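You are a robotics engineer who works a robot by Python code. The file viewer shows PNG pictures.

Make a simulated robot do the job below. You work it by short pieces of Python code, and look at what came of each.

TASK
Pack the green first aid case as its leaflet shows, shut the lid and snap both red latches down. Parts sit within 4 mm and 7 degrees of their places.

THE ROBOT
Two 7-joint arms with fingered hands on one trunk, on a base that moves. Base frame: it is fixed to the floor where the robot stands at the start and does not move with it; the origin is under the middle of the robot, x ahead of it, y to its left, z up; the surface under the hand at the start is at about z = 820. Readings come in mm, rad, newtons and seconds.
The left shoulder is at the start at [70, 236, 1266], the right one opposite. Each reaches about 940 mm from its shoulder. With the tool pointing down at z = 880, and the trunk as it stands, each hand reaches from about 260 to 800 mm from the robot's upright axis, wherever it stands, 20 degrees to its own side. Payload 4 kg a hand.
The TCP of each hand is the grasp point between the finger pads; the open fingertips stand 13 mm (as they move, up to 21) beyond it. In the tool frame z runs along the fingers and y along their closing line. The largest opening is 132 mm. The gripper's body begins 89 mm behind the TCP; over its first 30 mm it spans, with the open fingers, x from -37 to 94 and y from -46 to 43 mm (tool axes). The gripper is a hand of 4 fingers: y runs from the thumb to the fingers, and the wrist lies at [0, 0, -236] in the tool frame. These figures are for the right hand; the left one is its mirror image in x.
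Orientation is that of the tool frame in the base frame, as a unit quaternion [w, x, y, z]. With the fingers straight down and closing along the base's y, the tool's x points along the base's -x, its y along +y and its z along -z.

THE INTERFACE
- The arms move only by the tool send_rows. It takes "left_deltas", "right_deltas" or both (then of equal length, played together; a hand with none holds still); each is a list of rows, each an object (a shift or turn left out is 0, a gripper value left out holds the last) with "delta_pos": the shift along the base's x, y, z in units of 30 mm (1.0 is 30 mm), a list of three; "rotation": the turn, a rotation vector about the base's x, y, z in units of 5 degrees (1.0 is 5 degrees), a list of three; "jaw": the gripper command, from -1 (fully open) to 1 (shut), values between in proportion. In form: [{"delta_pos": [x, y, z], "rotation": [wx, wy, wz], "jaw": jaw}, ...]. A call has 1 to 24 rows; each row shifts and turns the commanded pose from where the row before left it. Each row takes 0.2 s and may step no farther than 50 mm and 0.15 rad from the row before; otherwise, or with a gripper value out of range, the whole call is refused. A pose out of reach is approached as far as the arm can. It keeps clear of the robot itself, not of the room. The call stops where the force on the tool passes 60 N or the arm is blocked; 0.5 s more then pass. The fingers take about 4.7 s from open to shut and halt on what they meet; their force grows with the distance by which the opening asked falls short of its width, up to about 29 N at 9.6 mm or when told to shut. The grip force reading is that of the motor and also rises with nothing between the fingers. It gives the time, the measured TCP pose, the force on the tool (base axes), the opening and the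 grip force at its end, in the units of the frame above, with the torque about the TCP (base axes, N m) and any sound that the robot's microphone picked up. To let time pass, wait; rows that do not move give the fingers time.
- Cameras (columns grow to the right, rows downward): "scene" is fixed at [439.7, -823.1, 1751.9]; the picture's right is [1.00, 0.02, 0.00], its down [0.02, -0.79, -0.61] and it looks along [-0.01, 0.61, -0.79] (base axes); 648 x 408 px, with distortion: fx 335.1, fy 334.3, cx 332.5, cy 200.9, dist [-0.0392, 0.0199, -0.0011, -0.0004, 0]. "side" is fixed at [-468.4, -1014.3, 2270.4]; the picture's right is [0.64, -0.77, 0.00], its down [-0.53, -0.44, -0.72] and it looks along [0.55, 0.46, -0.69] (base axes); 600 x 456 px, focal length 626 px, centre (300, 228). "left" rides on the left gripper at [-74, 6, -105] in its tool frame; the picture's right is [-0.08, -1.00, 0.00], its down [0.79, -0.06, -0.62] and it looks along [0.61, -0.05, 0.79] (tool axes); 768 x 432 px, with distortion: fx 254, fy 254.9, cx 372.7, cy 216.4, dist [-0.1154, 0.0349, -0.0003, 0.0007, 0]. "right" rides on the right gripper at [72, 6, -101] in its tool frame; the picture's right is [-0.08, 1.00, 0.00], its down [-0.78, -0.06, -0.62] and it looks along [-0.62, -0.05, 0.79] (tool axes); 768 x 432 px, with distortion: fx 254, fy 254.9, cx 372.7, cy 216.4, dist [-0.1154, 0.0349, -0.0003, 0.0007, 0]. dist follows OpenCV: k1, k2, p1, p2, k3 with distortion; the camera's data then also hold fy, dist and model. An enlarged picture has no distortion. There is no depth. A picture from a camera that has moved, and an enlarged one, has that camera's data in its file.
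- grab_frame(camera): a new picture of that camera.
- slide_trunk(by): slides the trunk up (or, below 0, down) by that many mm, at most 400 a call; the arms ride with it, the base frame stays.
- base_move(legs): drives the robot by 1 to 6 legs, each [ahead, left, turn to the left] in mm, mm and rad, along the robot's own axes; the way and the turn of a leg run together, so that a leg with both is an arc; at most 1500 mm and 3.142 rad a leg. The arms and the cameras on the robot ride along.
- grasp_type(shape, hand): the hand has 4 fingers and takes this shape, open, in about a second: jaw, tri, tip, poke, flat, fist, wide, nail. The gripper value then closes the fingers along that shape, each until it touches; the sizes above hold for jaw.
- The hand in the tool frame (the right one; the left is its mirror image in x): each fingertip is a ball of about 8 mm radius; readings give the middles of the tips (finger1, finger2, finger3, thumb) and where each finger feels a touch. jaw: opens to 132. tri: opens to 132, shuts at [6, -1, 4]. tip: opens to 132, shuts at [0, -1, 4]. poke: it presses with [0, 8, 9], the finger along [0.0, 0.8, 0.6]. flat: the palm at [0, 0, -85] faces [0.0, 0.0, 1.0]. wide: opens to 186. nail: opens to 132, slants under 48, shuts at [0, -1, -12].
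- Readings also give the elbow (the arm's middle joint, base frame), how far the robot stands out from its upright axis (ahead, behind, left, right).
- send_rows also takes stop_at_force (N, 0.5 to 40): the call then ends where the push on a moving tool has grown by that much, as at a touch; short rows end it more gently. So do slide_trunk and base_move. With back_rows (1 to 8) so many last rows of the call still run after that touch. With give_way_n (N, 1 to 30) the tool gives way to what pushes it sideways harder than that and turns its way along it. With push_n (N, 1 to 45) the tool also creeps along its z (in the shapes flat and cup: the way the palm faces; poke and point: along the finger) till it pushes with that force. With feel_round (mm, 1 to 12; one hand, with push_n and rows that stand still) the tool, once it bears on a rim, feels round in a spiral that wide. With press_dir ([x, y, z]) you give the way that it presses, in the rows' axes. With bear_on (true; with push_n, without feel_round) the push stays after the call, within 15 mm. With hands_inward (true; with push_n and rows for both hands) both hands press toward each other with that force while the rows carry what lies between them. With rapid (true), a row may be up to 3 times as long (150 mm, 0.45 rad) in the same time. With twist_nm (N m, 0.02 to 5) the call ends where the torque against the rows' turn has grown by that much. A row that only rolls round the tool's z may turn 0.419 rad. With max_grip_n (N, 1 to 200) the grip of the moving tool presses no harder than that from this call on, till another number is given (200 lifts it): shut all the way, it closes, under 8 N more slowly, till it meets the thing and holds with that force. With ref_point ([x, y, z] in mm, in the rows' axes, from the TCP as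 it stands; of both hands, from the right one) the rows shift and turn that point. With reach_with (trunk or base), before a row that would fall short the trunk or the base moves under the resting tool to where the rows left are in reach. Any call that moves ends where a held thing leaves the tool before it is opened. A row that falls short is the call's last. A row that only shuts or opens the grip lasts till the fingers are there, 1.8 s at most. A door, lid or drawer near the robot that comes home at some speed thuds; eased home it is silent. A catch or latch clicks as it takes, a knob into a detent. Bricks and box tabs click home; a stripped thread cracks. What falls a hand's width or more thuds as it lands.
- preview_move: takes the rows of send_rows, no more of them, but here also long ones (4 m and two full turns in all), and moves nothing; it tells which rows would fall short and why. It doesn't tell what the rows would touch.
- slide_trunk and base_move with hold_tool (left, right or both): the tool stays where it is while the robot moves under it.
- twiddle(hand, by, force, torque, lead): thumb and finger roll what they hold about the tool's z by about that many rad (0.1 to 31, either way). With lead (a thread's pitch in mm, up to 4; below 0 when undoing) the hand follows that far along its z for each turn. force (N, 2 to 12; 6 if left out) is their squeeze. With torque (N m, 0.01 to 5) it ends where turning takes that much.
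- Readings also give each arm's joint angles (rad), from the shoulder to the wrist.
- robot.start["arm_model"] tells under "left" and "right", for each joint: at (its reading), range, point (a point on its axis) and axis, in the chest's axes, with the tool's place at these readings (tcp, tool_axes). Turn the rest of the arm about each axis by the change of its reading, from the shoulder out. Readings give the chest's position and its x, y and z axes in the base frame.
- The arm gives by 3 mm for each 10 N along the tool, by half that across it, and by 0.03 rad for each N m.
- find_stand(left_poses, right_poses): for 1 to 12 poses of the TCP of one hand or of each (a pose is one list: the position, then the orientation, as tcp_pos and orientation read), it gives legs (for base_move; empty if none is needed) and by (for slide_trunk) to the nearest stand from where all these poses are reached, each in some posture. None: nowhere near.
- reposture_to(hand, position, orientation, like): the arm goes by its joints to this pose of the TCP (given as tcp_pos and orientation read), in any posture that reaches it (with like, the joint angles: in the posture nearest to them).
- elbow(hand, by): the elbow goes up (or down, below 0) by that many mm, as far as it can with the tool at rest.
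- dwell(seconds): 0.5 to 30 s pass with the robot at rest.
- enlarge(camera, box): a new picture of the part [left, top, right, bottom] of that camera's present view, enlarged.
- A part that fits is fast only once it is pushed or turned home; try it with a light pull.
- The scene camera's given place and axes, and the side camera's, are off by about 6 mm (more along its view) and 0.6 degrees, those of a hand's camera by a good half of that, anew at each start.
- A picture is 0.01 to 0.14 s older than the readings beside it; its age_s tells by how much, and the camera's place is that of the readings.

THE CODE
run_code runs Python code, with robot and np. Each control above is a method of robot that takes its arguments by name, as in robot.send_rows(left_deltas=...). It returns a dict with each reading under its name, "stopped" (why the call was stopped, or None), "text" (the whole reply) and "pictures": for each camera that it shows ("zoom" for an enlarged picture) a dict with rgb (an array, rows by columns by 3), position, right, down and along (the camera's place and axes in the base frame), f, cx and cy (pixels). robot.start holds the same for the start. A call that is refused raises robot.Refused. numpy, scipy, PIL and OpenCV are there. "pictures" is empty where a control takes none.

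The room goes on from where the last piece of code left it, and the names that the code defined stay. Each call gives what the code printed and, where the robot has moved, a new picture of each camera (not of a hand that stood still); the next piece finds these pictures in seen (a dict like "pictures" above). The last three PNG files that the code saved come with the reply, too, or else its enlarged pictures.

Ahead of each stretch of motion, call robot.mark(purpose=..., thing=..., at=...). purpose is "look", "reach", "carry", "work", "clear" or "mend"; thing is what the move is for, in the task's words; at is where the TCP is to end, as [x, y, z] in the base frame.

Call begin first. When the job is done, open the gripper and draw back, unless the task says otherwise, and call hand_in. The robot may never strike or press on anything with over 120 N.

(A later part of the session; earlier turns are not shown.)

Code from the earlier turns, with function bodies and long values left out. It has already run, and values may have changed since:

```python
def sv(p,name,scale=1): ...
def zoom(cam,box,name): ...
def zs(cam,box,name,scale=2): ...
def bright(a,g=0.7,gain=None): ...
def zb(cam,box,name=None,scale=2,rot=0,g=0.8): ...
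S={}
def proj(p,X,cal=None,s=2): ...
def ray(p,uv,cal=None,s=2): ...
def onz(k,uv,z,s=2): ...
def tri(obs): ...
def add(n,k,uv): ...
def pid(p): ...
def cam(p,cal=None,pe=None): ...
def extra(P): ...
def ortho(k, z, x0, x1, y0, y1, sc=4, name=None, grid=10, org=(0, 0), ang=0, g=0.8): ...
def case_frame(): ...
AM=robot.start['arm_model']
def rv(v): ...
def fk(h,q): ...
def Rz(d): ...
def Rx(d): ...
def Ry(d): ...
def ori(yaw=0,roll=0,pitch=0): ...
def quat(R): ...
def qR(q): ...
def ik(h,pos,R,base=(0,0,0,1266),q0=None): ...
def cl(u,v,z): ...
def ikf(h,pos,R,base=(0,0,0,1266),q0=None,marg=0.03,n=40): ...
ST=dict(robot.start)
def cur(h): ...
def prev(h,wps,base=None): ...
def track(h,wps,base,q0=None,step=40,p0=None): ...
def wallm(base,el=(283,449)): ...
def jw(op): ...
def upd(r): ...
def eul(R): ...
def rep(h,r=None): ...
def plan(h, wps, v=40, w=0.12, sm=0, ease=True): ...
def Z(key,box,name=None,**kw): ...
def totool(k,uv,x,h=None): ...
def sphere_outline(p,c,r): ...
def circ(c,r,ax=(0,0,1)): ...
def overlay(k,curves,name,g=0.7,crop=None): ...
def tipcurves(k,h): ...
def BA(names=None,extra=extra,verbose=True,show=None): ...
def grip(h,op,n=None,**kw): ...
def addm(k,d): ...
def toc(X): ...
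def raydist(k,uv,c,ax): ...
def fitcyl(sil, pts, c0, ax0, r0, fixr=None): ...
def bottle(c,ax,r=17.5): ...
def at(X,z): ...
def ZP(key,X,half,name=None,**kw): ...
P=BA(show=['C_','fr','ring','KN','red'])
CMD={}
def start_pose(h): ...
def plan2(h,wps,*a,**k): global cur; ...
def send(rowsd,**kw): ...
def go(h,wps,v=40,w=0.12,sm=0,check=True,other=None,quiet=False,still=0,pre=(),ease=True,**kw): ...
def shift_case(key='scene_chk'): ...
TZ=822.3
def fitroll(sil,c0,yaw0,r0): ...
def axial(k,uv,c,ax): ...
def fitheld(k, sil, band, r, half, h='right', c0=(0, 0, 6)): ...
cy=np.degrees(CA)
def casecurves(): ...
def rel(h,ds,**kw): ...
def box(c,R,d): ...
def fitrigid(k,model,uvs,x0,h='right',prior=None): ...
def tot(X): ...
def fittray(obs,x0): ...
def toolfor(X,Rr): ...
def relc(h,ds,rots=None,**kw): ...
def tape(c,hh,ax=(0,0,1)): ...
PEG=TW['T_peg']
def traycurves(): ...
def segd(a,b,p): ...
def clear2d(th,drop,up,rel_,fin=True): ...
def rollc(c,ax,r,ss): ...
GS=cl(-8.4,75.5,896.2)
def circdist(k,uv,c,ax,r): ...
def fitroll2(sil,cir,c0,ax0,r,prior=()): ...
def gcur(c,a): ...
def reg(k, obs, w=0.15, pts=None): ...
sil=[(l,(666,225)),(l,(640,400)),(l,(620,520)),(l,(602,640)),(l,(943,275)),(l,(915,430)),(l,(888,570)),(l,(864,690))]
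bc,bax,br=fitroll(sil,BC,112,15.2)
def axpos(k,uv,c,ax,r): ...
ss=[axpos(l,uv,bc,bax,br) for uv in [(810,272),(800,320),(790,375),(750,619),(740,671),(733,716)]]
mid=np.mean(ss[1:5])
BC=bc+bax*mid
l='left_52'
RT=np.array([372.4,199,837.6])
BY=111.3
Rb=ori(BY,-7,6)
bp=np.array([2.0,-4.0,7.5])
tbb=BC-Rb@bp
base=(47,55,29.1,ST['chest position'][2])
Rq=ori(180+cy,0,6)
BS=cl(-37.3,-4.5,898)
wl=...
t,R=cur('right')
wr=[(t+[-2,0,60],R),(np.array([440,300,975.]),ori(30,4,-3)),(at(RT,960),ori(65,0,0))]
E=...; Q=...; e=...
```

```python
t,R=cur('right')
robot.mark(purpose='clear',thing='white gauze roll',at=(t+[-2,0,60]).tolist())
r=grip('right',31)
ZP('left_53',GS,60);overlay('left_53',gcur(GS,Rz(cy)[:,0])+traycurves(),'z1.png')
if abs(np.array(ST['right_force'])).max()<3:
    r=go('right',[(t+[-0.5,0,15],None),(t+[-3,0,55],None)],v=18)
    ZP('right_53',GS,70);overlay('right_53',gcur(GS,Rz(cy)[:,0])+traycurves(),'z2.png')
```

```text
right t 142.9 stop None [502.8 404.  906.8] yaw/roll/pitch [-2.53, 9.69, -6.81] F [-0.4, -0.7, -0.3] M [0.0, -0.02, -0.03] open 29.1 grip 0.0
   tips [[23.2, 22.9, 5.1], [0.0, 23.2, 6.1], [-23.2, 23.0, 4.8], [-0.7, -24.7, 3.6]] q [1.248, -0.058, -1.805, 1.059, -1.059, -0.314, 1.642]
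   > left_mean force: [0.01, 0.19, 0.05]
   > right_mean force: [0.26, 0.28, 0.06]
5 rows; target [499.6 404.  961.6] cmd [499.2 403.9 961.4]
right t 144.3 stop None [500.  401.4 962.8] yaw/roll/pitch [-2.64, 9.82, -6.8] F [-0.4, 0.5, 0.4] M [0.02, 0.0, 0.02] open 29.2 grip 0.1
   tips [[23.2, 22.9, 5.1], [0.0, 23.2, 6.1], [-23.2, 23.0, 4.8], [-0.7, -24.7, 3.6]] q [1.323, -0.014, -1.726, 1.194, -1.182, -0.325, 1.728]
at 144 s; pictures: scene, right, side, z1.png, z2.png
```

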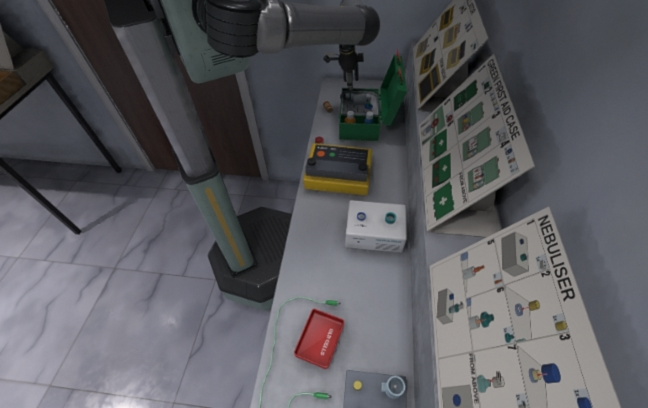

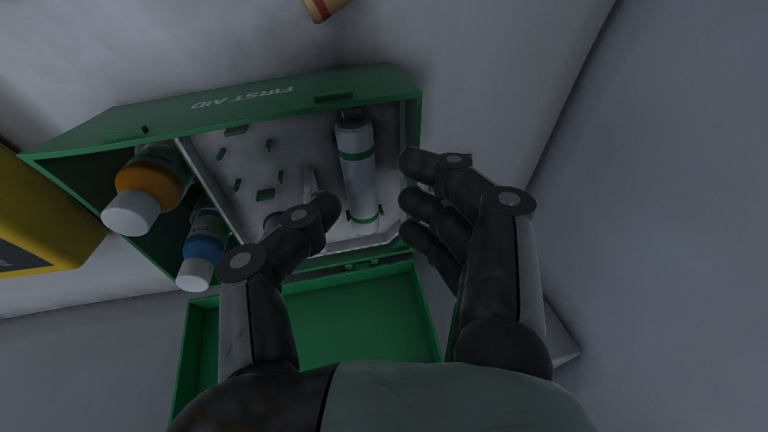

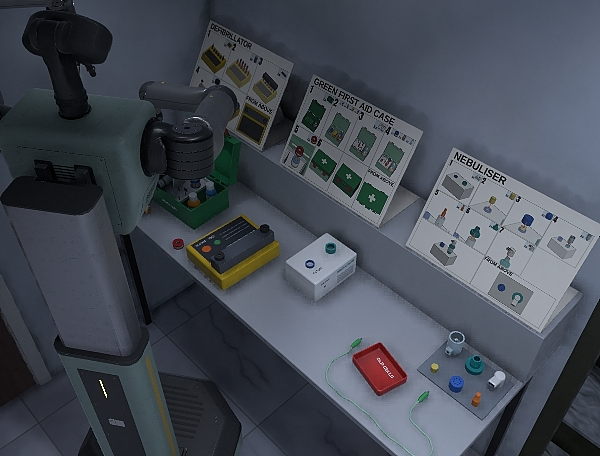

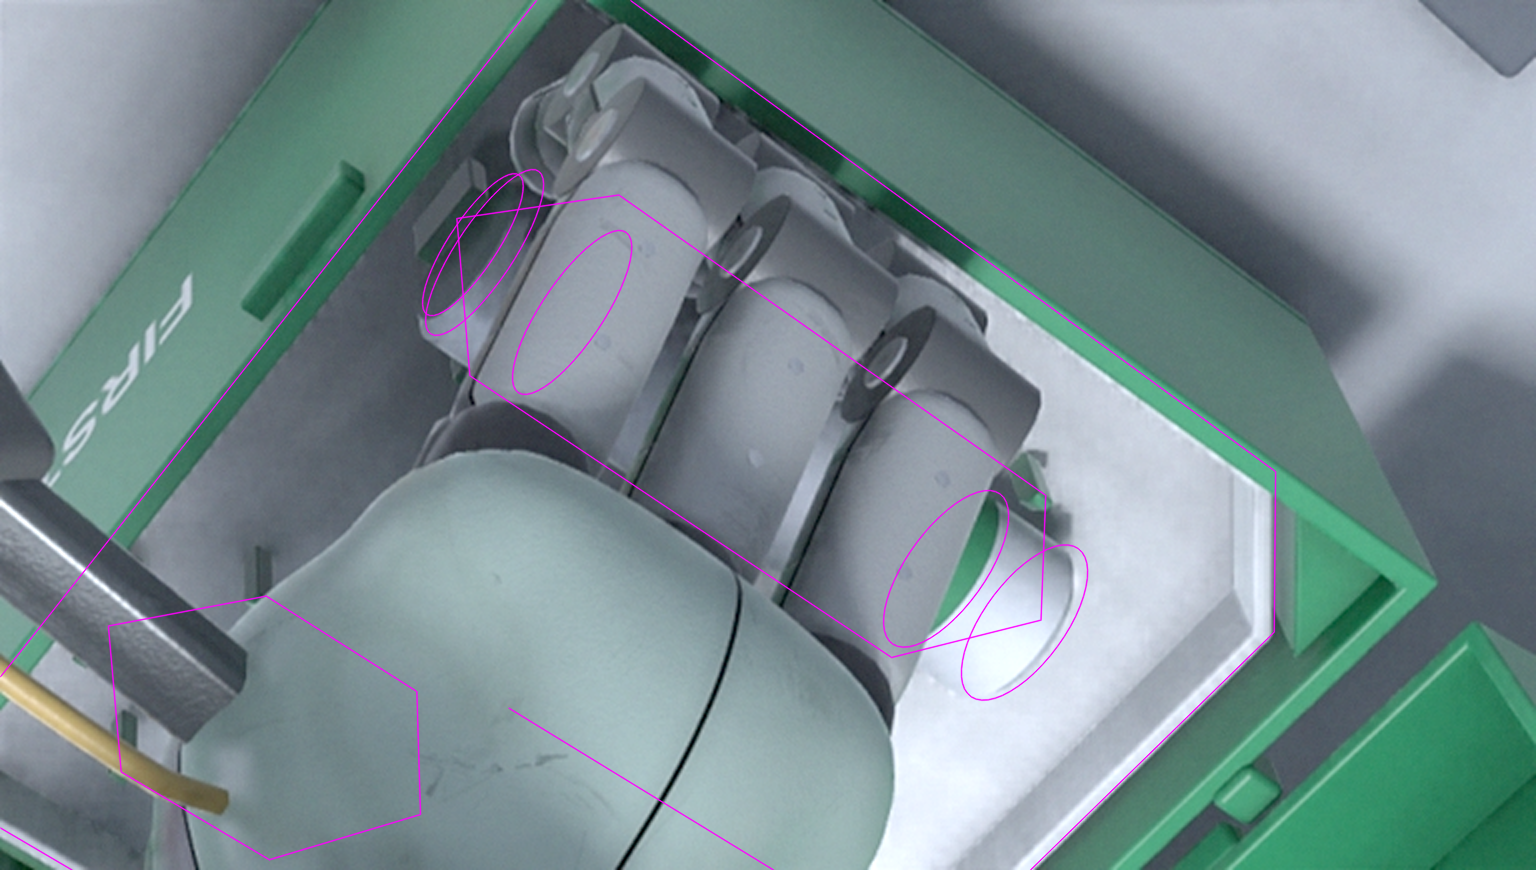

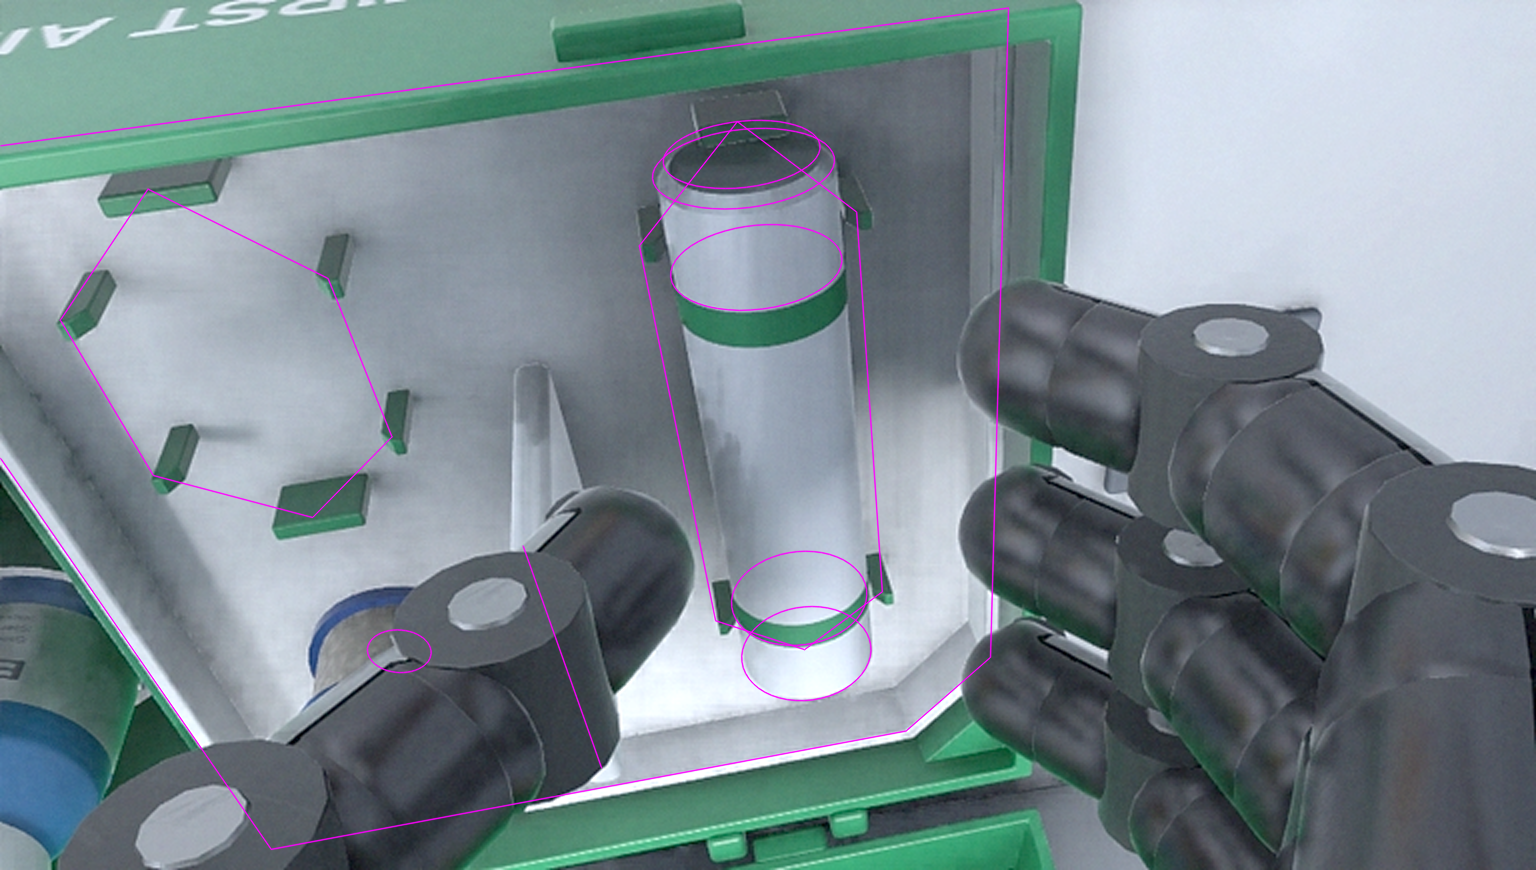

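```python
ZP('left_54',cl(135,0,1080),85,'z1.png')
ZP('scene_54',cl(135,0,1070),100,'z2.png')
ZP('left_55',cl(135,70,1085),45,'z3.png');
```

```text
at 144 s; pictures: z1.png, z2.png, z3.png
```

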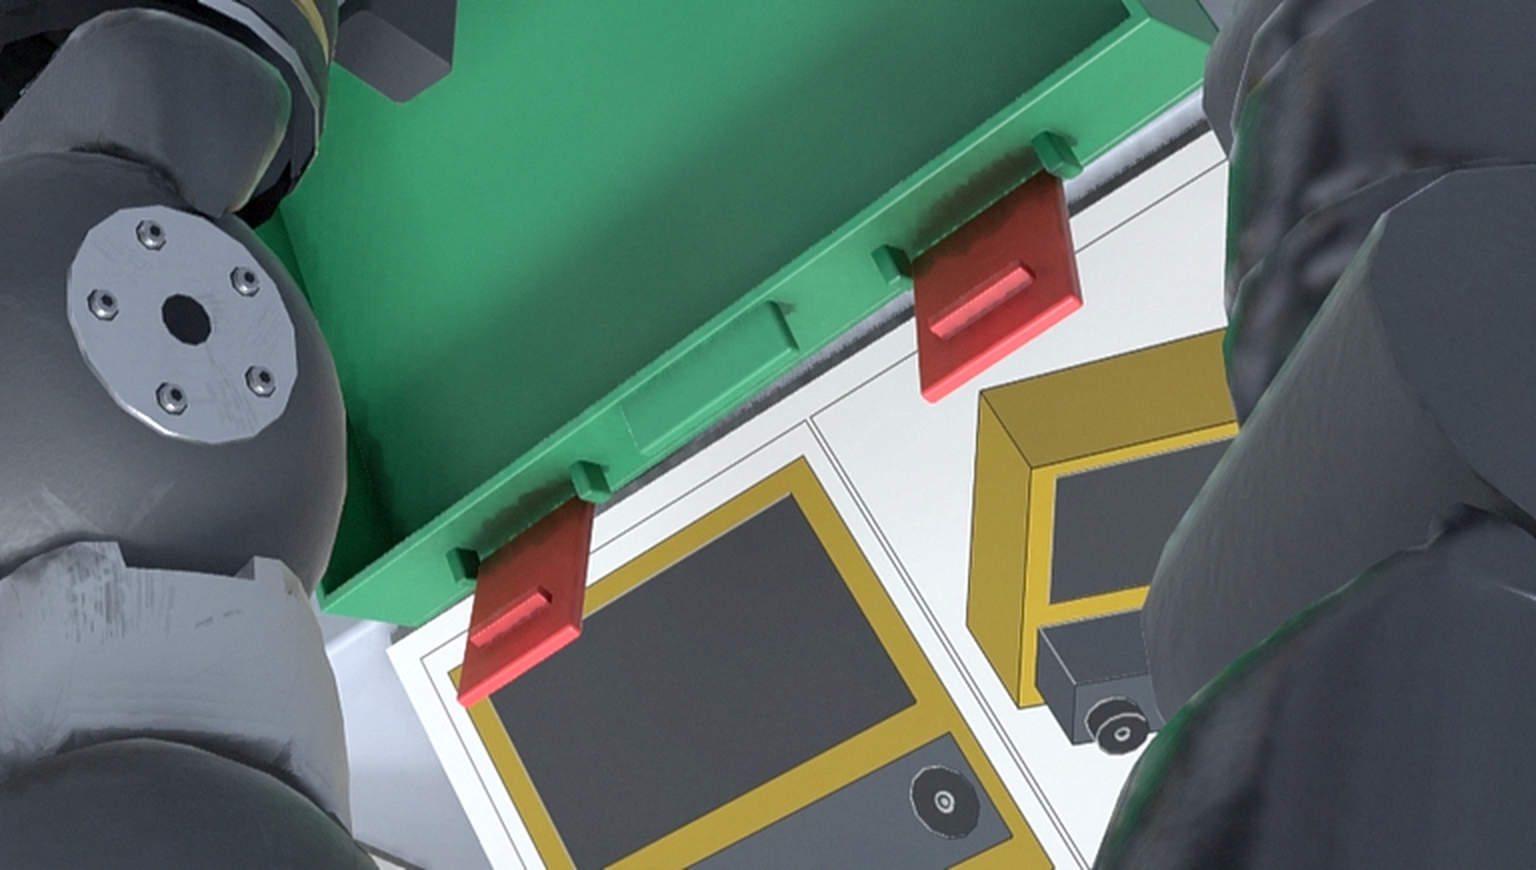

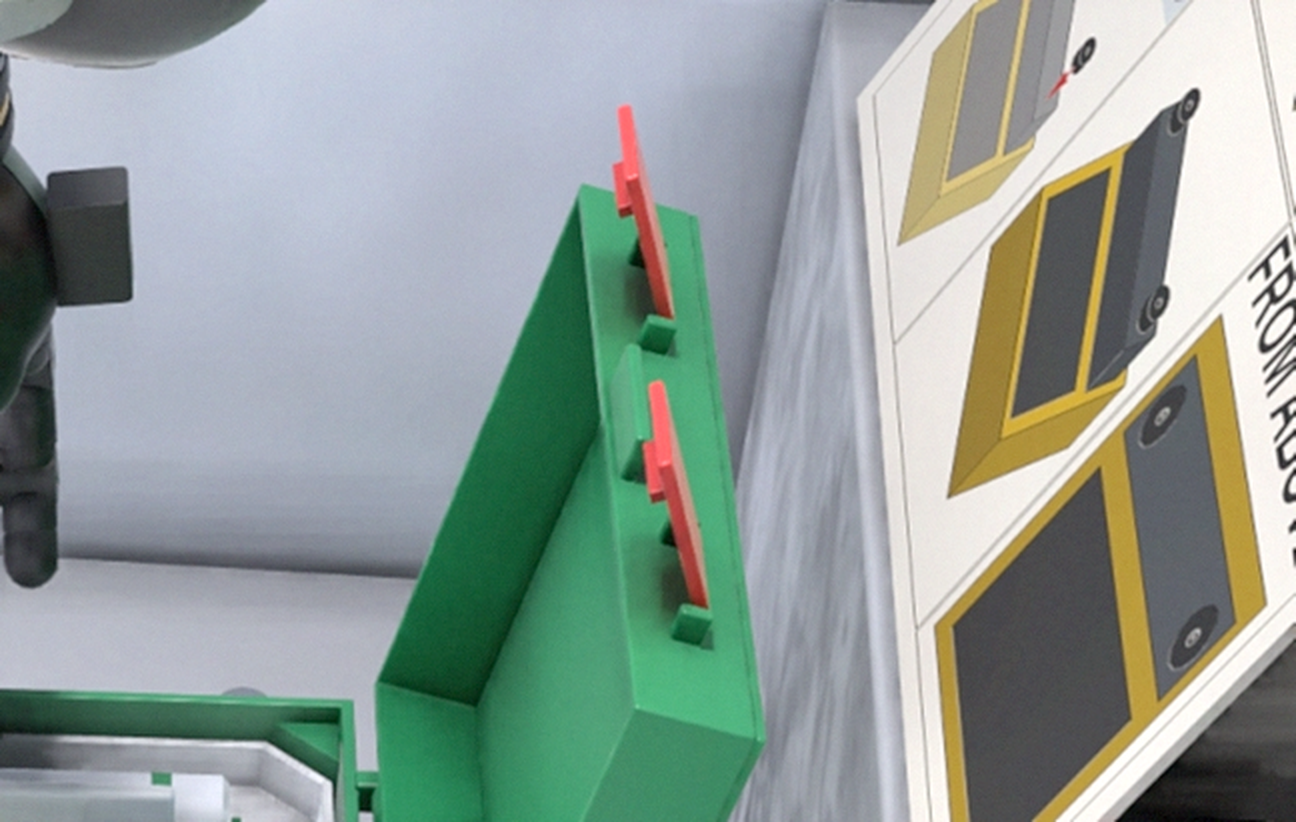

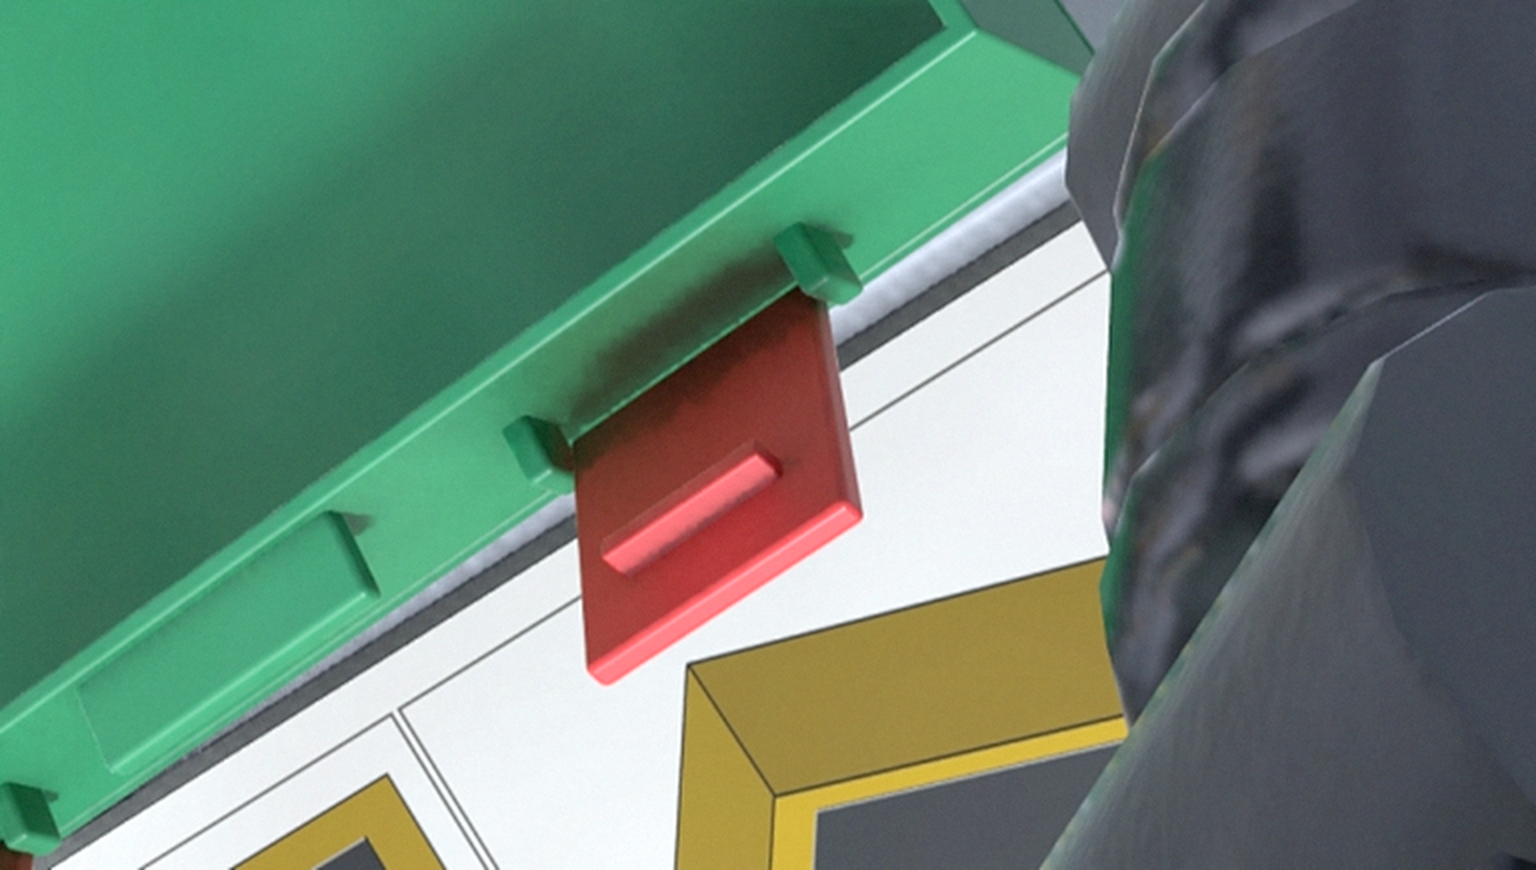

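```python
F={'rimL':((1142,18),(583,184)),'rimR':((323,612),(637,707)),'topR':((420,628),(765,739)),'lLl':((1079,299),(625,106)),'lLr':((929,396),(631,177)),'lRl':((577,628),(657,382)),'lRr':((463,702),(666,463)),'tabL':((793,346),(633,344)),'tabR':((645,452),(642,440)),'tabRb':((627,409),(632,478)),'lug2':((897,281),(659,322))}
LF={n:tri({'left_54':a,'scene_54':b}) for n,(a,b) in F.items()}
for n,X in LF.items(): print(n,toc(X),np.round(proj(S['left_54'],X)-F[n][0],0))
print('L',[toc(P[n]) for n in('L_BR','L_BRt','L_FR','L_FRt')])
t,R=cur('right')
wr=[(np.array([475,365,978.]),ori(15,6,-4),48),(np.array([420,270,978.]),ori(42,2,-2)),(at(RT,960),ori(65,0,0))]
rr=plan2('right',wr,32,0.12,10,True);print(len(rr))
wl=[(np.array([385,440,1120.]),ori(114,-5,3),46),(tbb+[-4,0,120],Rb),(tbb+[-1,0,48],Rb)]
rl=[{'jaw':jw(46)},{},{}]+plan2('left',wl,40,0.12,12,True);print(len(rl))
n=max(len(rr),len(rl))+1;rr+=[{}]*(n-len(rr));rl+=[{}]*(n-len(rl))
print(robot.preview_move(right_deltas=rr,left_deltas=rl)['text'])
```

```text
rimL [ 123.2  116.9 1067.4] [4. 3.]
rimR [ 123.4 -119.7 1066.7] [1. 1.]
topR [ 155.1 -119.5 1059.1] [0. 0.]
lLl [ 126.4   81.2 1108.1] [2. 1.]
lLr [ 125.9   46.7 1107.9] [1. 1.]
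lRl [ 126.3  -47.7 1107.7] [2. 1.]
lRr [ 126.1  -82.5 1107.5] [2. 1.]
tabL [ 129.1   20.7 1077.7] [3. 2.]
tabR [ 129.2  -22.2 1077.4] [0. 0.]
tabRb [ 127.9  -22.6 1066.9] [2. 2.]
lug2 [ 138.1   42.7 1071.4] [3. 2.]
L [array([  85.4, -119.7,  912.7]), array([ 116.8, -121.1,  906.3]), array([ 123.9, -117.5, 1063.6]), array([ 154.3, -120. , 1060.2])]
12
15
every row is in reach
left fingertips at the last pose, as now bent (base frame): [[322.0, 406.0, 876.0], [330.0, 385.0, 879.0], [338.0, 363.0, 881.0], [468.0, 439.0, 898.0]]
right fingertips at the last pose, as now bent (base frame): [[343.0, 188.0, 956.0], [352.0, 208.0, 955.0], [362.0, 229.0, 956.0], [396.0, 188.0, 957.0]]
at 144 s; pictures: scene, side
```

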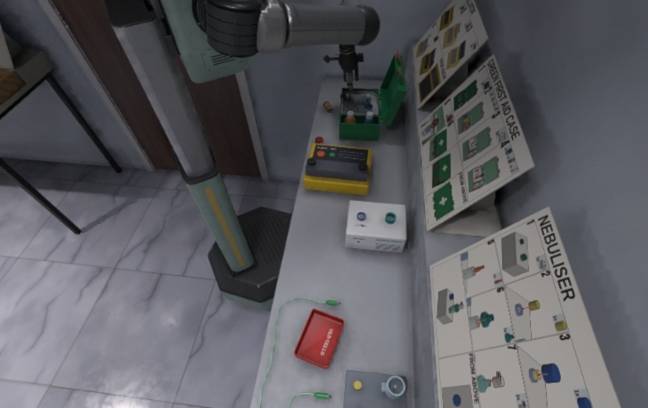

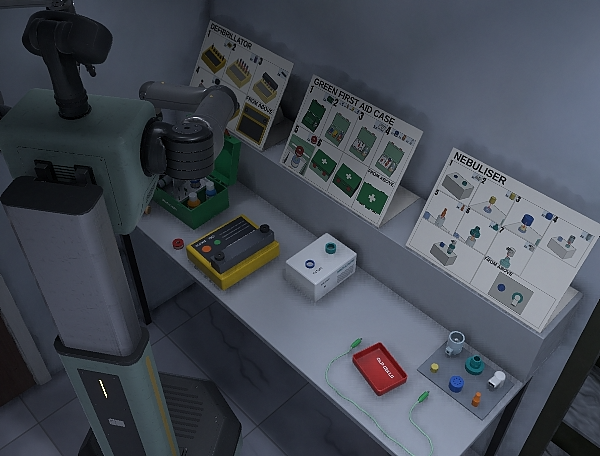

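```python
wl=[(np.array([385,440,1120.]),ori(114,-5,3),46),(tbb+[-4,0,130],Rb),(tbb+[-1,0,72],Rb)]
rr=plan2('right',wr,32,0.12,10,True)
rl=[{'jaw':jw(46)},{},{},{}]+plan2('left',wl,38,0.12,12,True)
n=max(len(rr),len(rl))+1;rr+=[{}]*(n-len(rr));rl+=[{}]*(n-len(rl))
tx=robot.preview_move(right_deltas=rr,left_deltas=rl)['text'];print(n,tx[:40])
if 'every row' in tx:
    robot.mark(purpose='reach',thing='tan bandage',at=tbb.tolist())
    r=send({'right':rr,'left':rl});rep('right');rep('left');print(ST['left_elbow'],ST['chest position'],CMD)
    def bcur(c,a): return rollc(c,a,14.9,[-24,-19,19,24])+rollc(c,a,12.9,[26])
    ZP('left_56',BC,60);overlay('left_56',bcur(BC,bax),'z1.png')
    ZP('right_56',RT,50);overlay('right_56',[circ(RT,17.9),circ(RT,7.65),circ(at(RT,TZ),17.9)],'z2.png')
    ZP('right_57',cl(0,0,960),130,'z3.png')
```

```text
17 every row is in reach
left fingertips at
right t 148.5 stop None [374.2 199.2 962.5] yaw/roll/pitch [65.09, 0.22, 0.13] F [0.5, 0.1, 0.0] M [-0.03, -0.02, 0.01] open 46.8 grip 0.1
   tips [[22.6, 31.4, 5.1], [-0.5, 32.6, 5.8], [-23.2, 32.4, 6.8], [-0.2, -34.2, 4.3]] q [1.452, 0.236, -1.983, 1.997, -1.208, -0.283, 1.101]
left t 148.5 stop None [397.8 409.9 917.7] yaw/roll/pitch [111.56, -6.94, 6.12] F [-0.8, 0.1, 0.8] M [0.03, 0.0, 0.03] open 47.4 grip 0.0
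   tips [[-23.1, 31.3, 5.2], [0.5, 31.5, 4.8], [23.9, 31.1, 4.9], [0.1, -33.3, 3.0]] q [1.506, 0.569, -2.178, 1.817, -0.796, -0.255, -0.541]
[183.8, 588.2, 1395.8] [54.7, 57.9, 1431.0] {'right': array([372.2, 199.6, 959.7]), 'left': array([397.4, 412.8, 915.9])}
at 149 s; pictures: scene, right, left, side, z1.png, z2.png, z3.png
```

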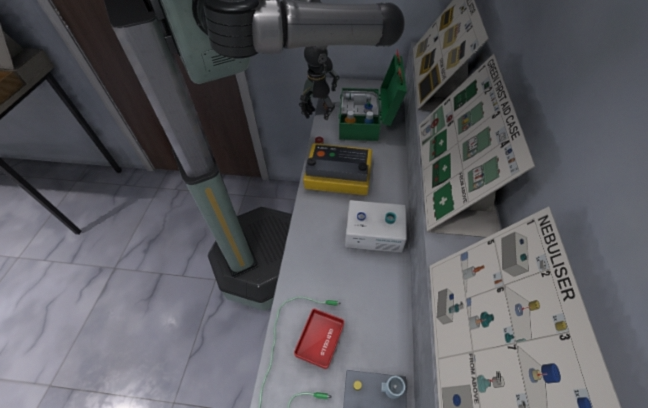

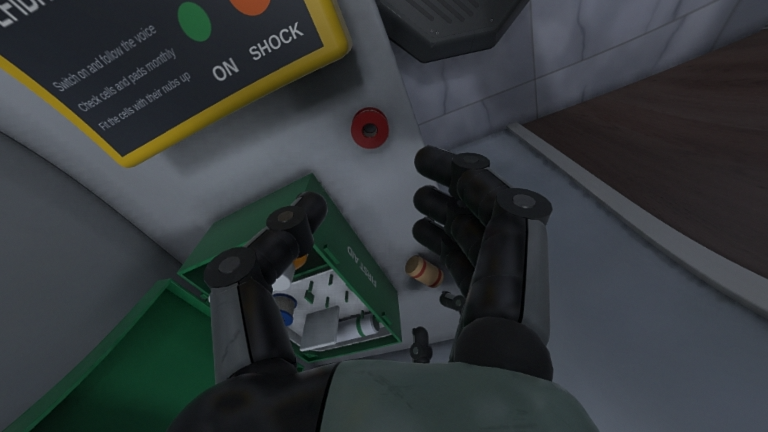

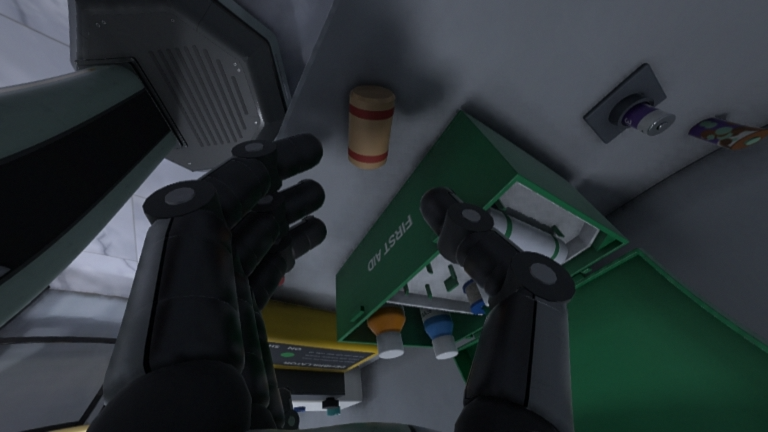

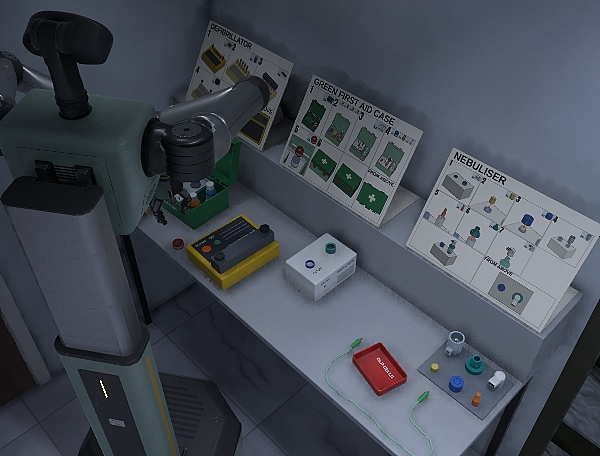

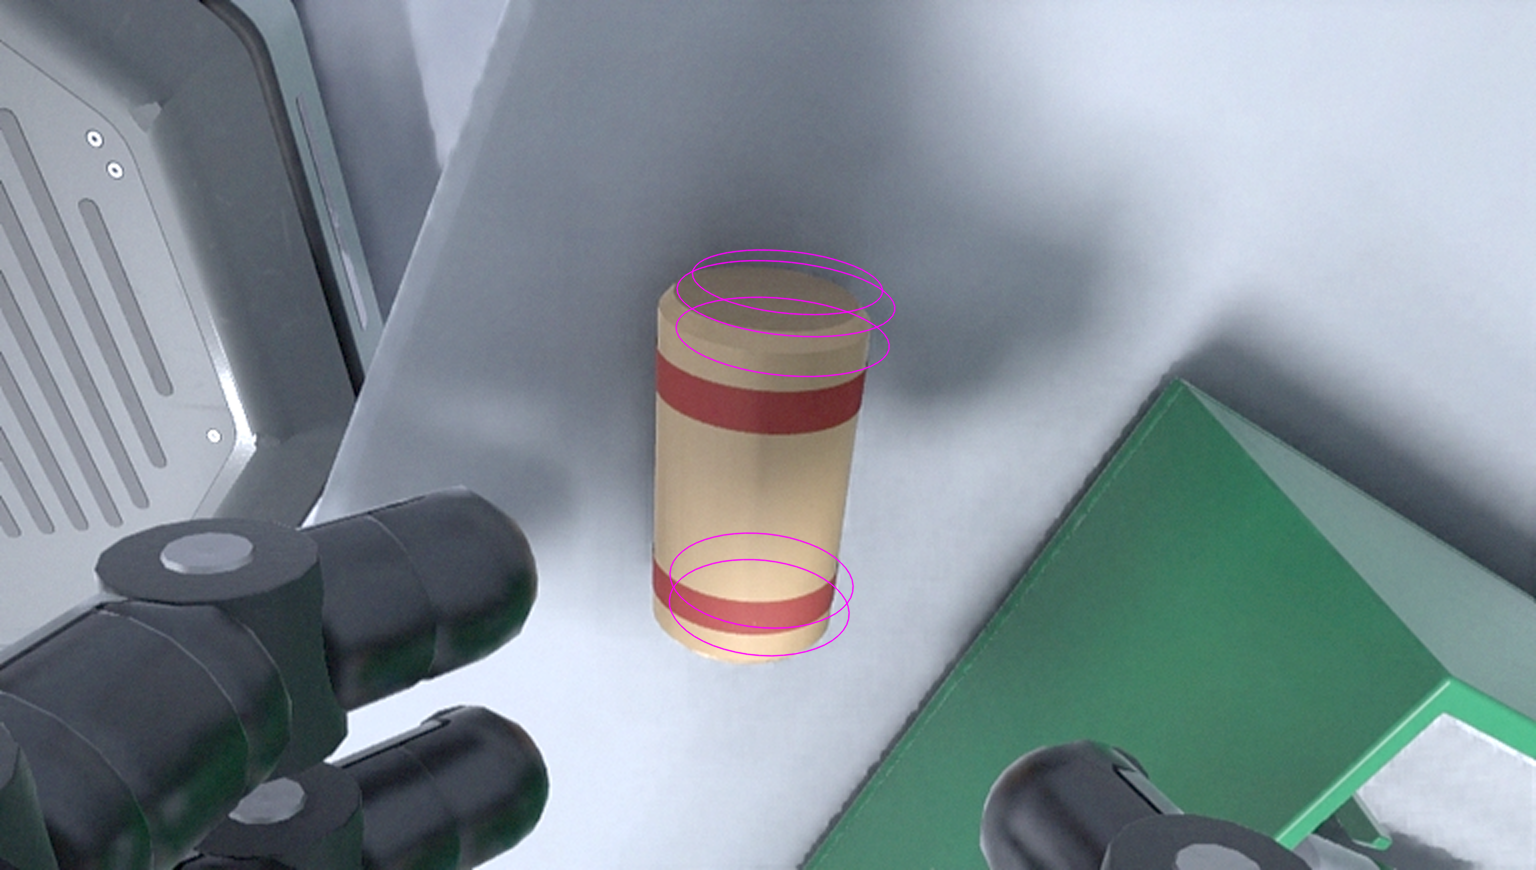

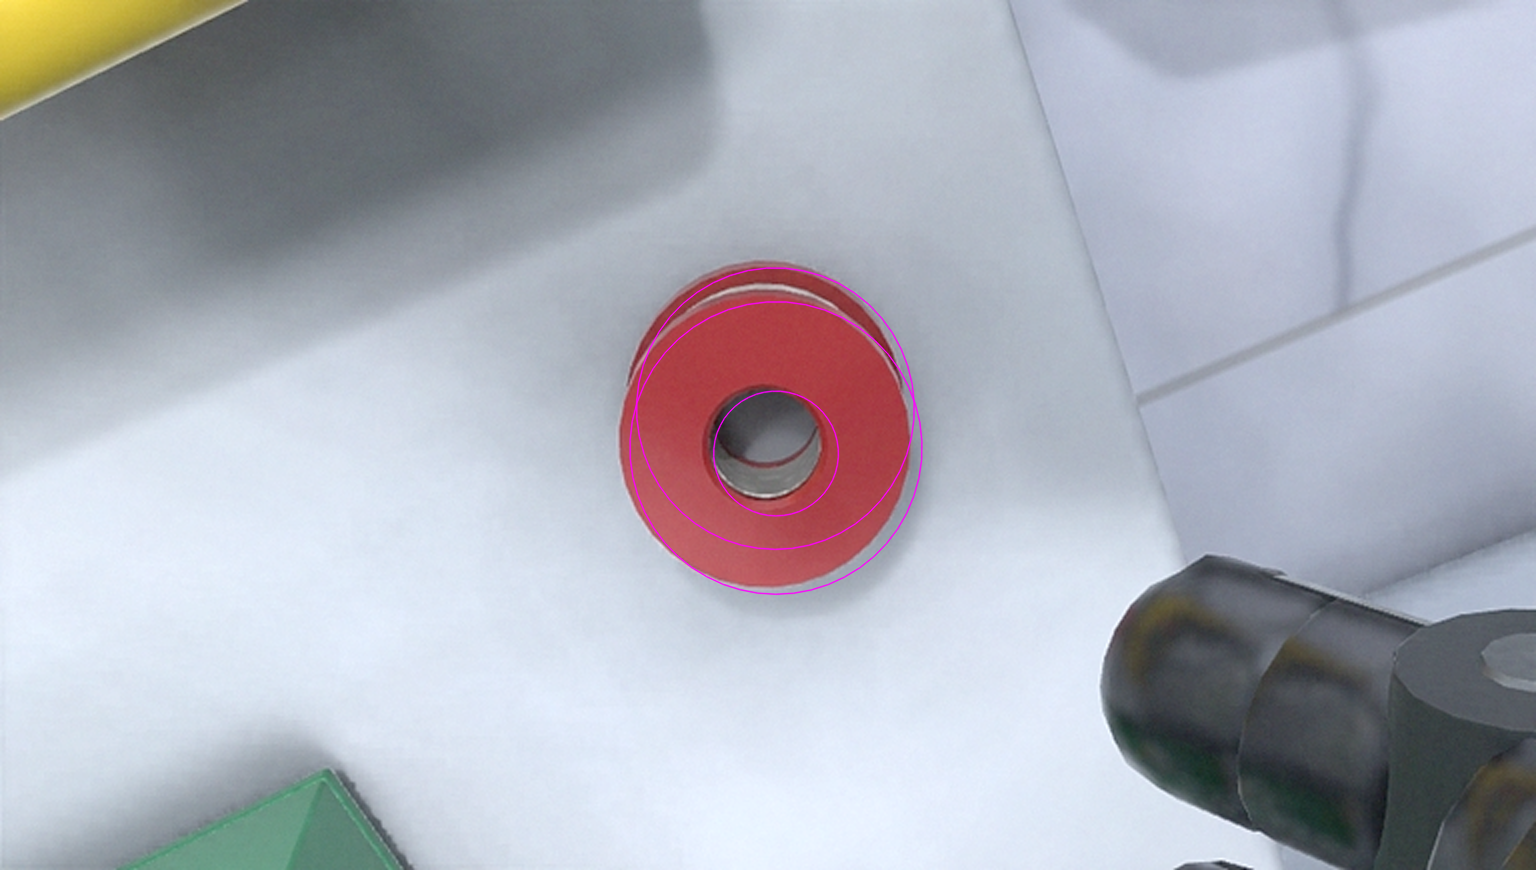

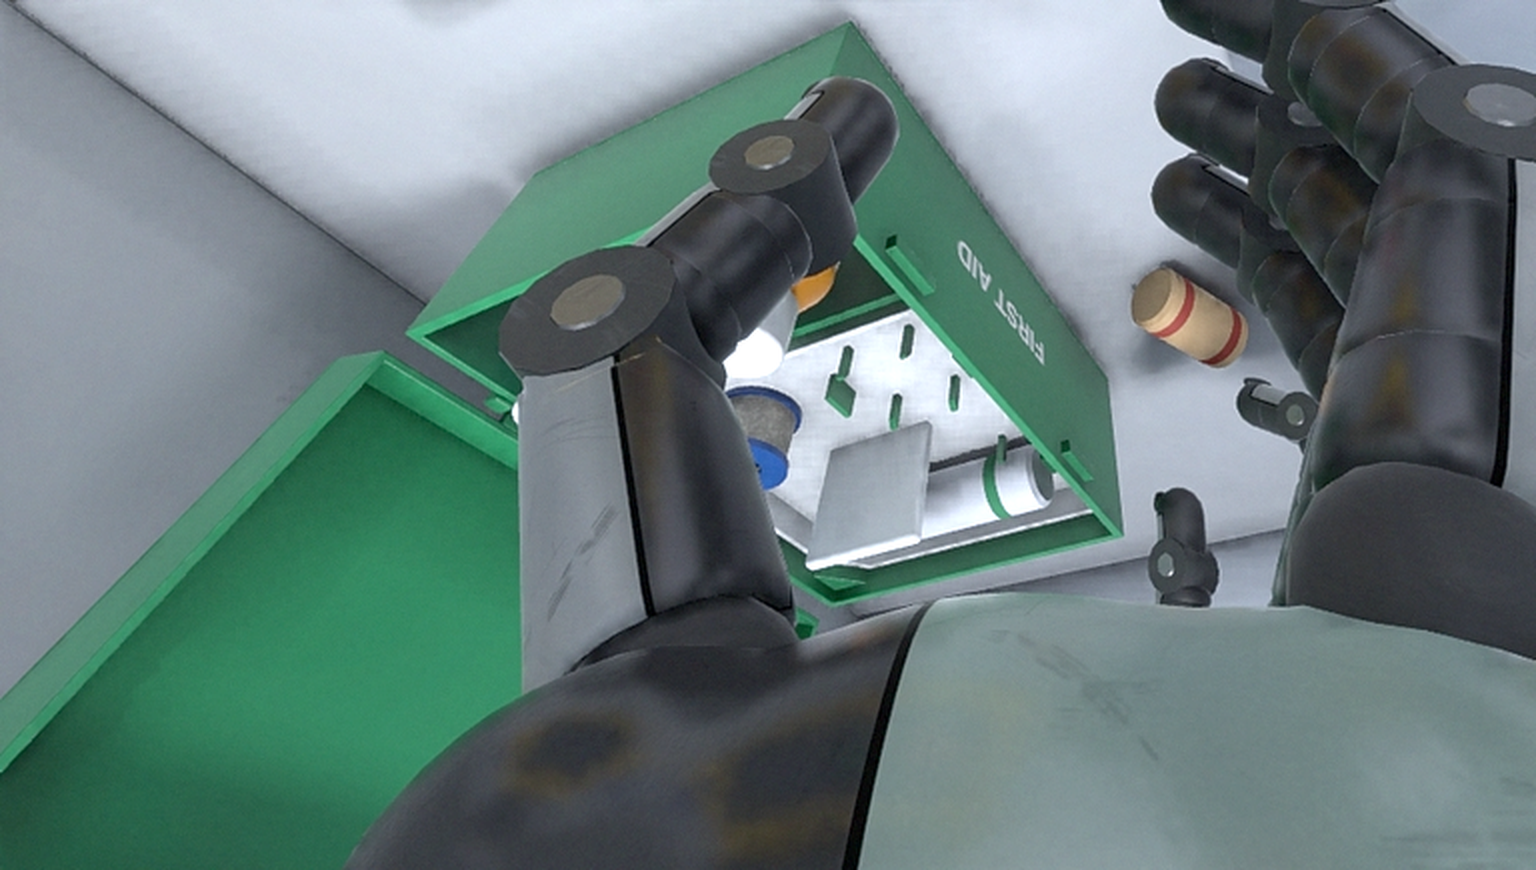

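```python
l='left_56'
print(onz(l,(1449,680),907.3)-P['C_FL'],onz(l,(1181,379),TZ)-at(P['C_FL'],TZ))
sil=[(l,(657,320)),(l,(656,450)),(l,(654,540)),(l,(653,605)),(l,(869,335)),(l,(855,450)),(l,(841,550)),(l,(830,620))]
bc,bax,br=fitroll(sil,BC,112,15);print(bc,np.degrees(np.arctan2(bax[1],bax[0])),br)
ss=[axpos(l,uv,bc,bax,br) for uv in [(770,351),(770,391),(767,434),(752,601),(748,634)]];mid=np.mean(ss[1:5]);BC2=bc+bax*mid;print(BC2,np.array(ss)-mid)
ZP('right_58',BC,40);overlay('right_58',bcur(BC,bax),'z1.png');
```

```text
[-2.4 -4.2 -0.1] [-0.4 -3.8  0. ]
[0.0, -0.1, 0.0, 0.0, -0.1, 0.1, 0.1, -0.1, 0.0]
[401.4 410.9 837. ] 111.29565591448554 14.732604599878341
[402.  409.3 837. ] [ 23.6  18.6  12.8 -12.8 -18.6]
at 149 s; pictures: z1.png
```

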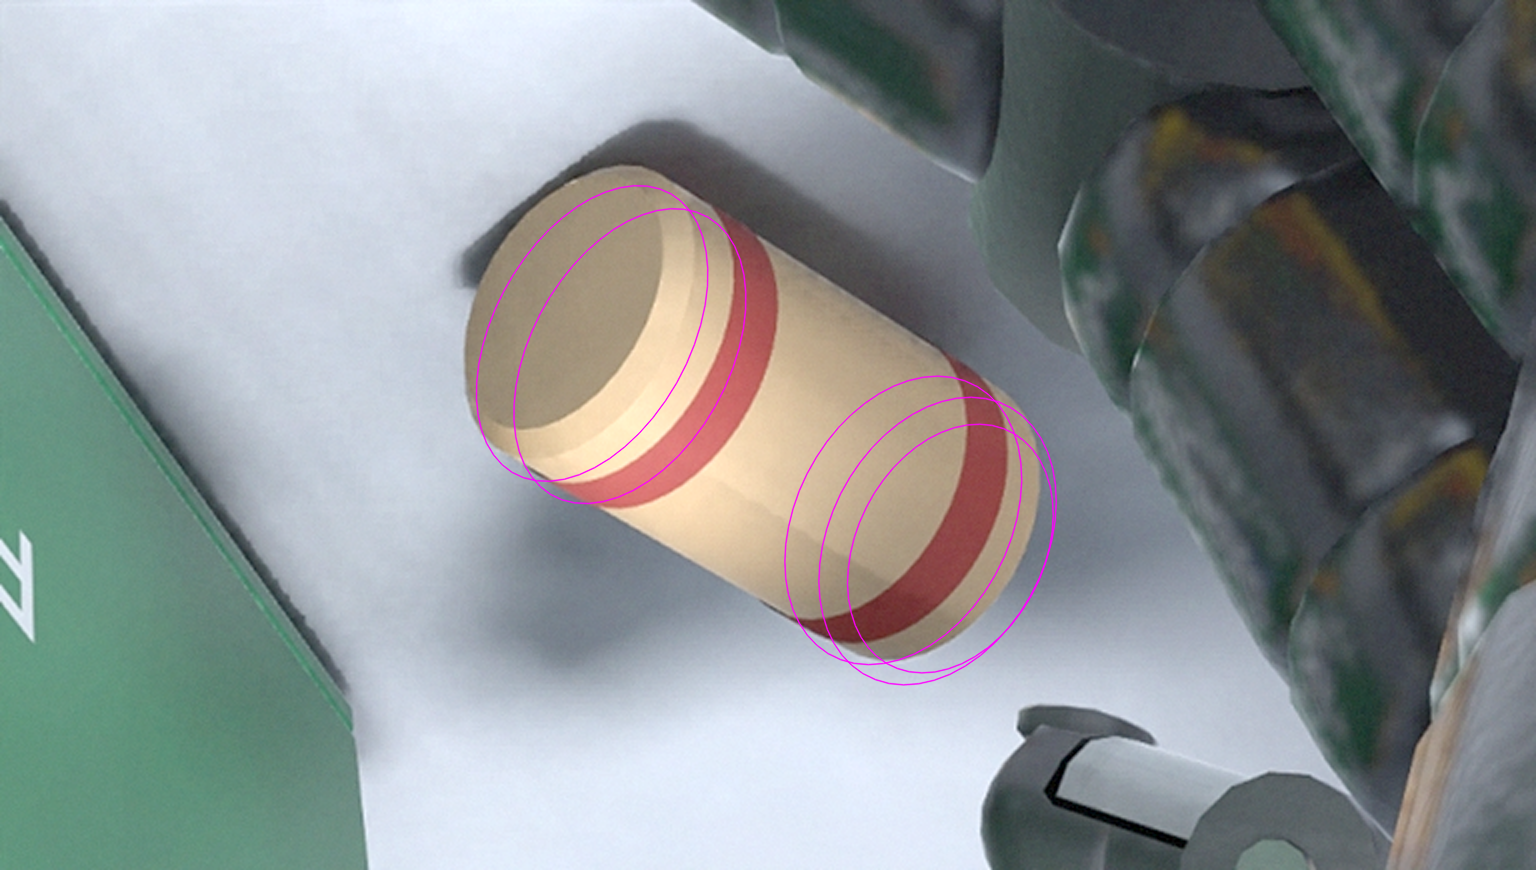

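```python
rows=[{'delta_pos':(np.array(d,float)/30).tolist()} for d in [(-0.7,0.2,-12),(-0.5,0,-24),(0,0,-21),(0,0,-11),(0,0,-4.5),(0,0,0)]]
rows[0]['jaw']=jw(43)
r=send({'left':rows});rep('left');print(CMD,ST['left_elbow'])
t,R=cur('left')
ZP('left_59',BC,55);overlay('left_59',bcur(BC,bax),'z1.png')
ZP('right_59',BC+[15,0,20],65,'z2.png');
```

```text
left t 149.9 stop None [398.  411.9 844.8] yaw/roll/pitch [111.56, -6.94, 6.12] F [0.9, -0.2, 0.0] M [-0.04, -0.02, -0.01] open 42.5 grip 0.1
   tips [[-22.9, 28.6, 4.8], [-0.1, 28.6, 5.0], [22.5, 29.7, 5.2], [0.4, -31.6, 3.4]] q [1.321, 0.524, -2.161, 1.627, -0.698, -0.288, -0.674]
{'right': array([372.2, 199.6, 959.7]), 'left': array([396.2, 413. , 843.4])} [187.2, 570.6, 1339.3]
at 150 s; pictures: scene, left, side, z1.png, z2.png
```

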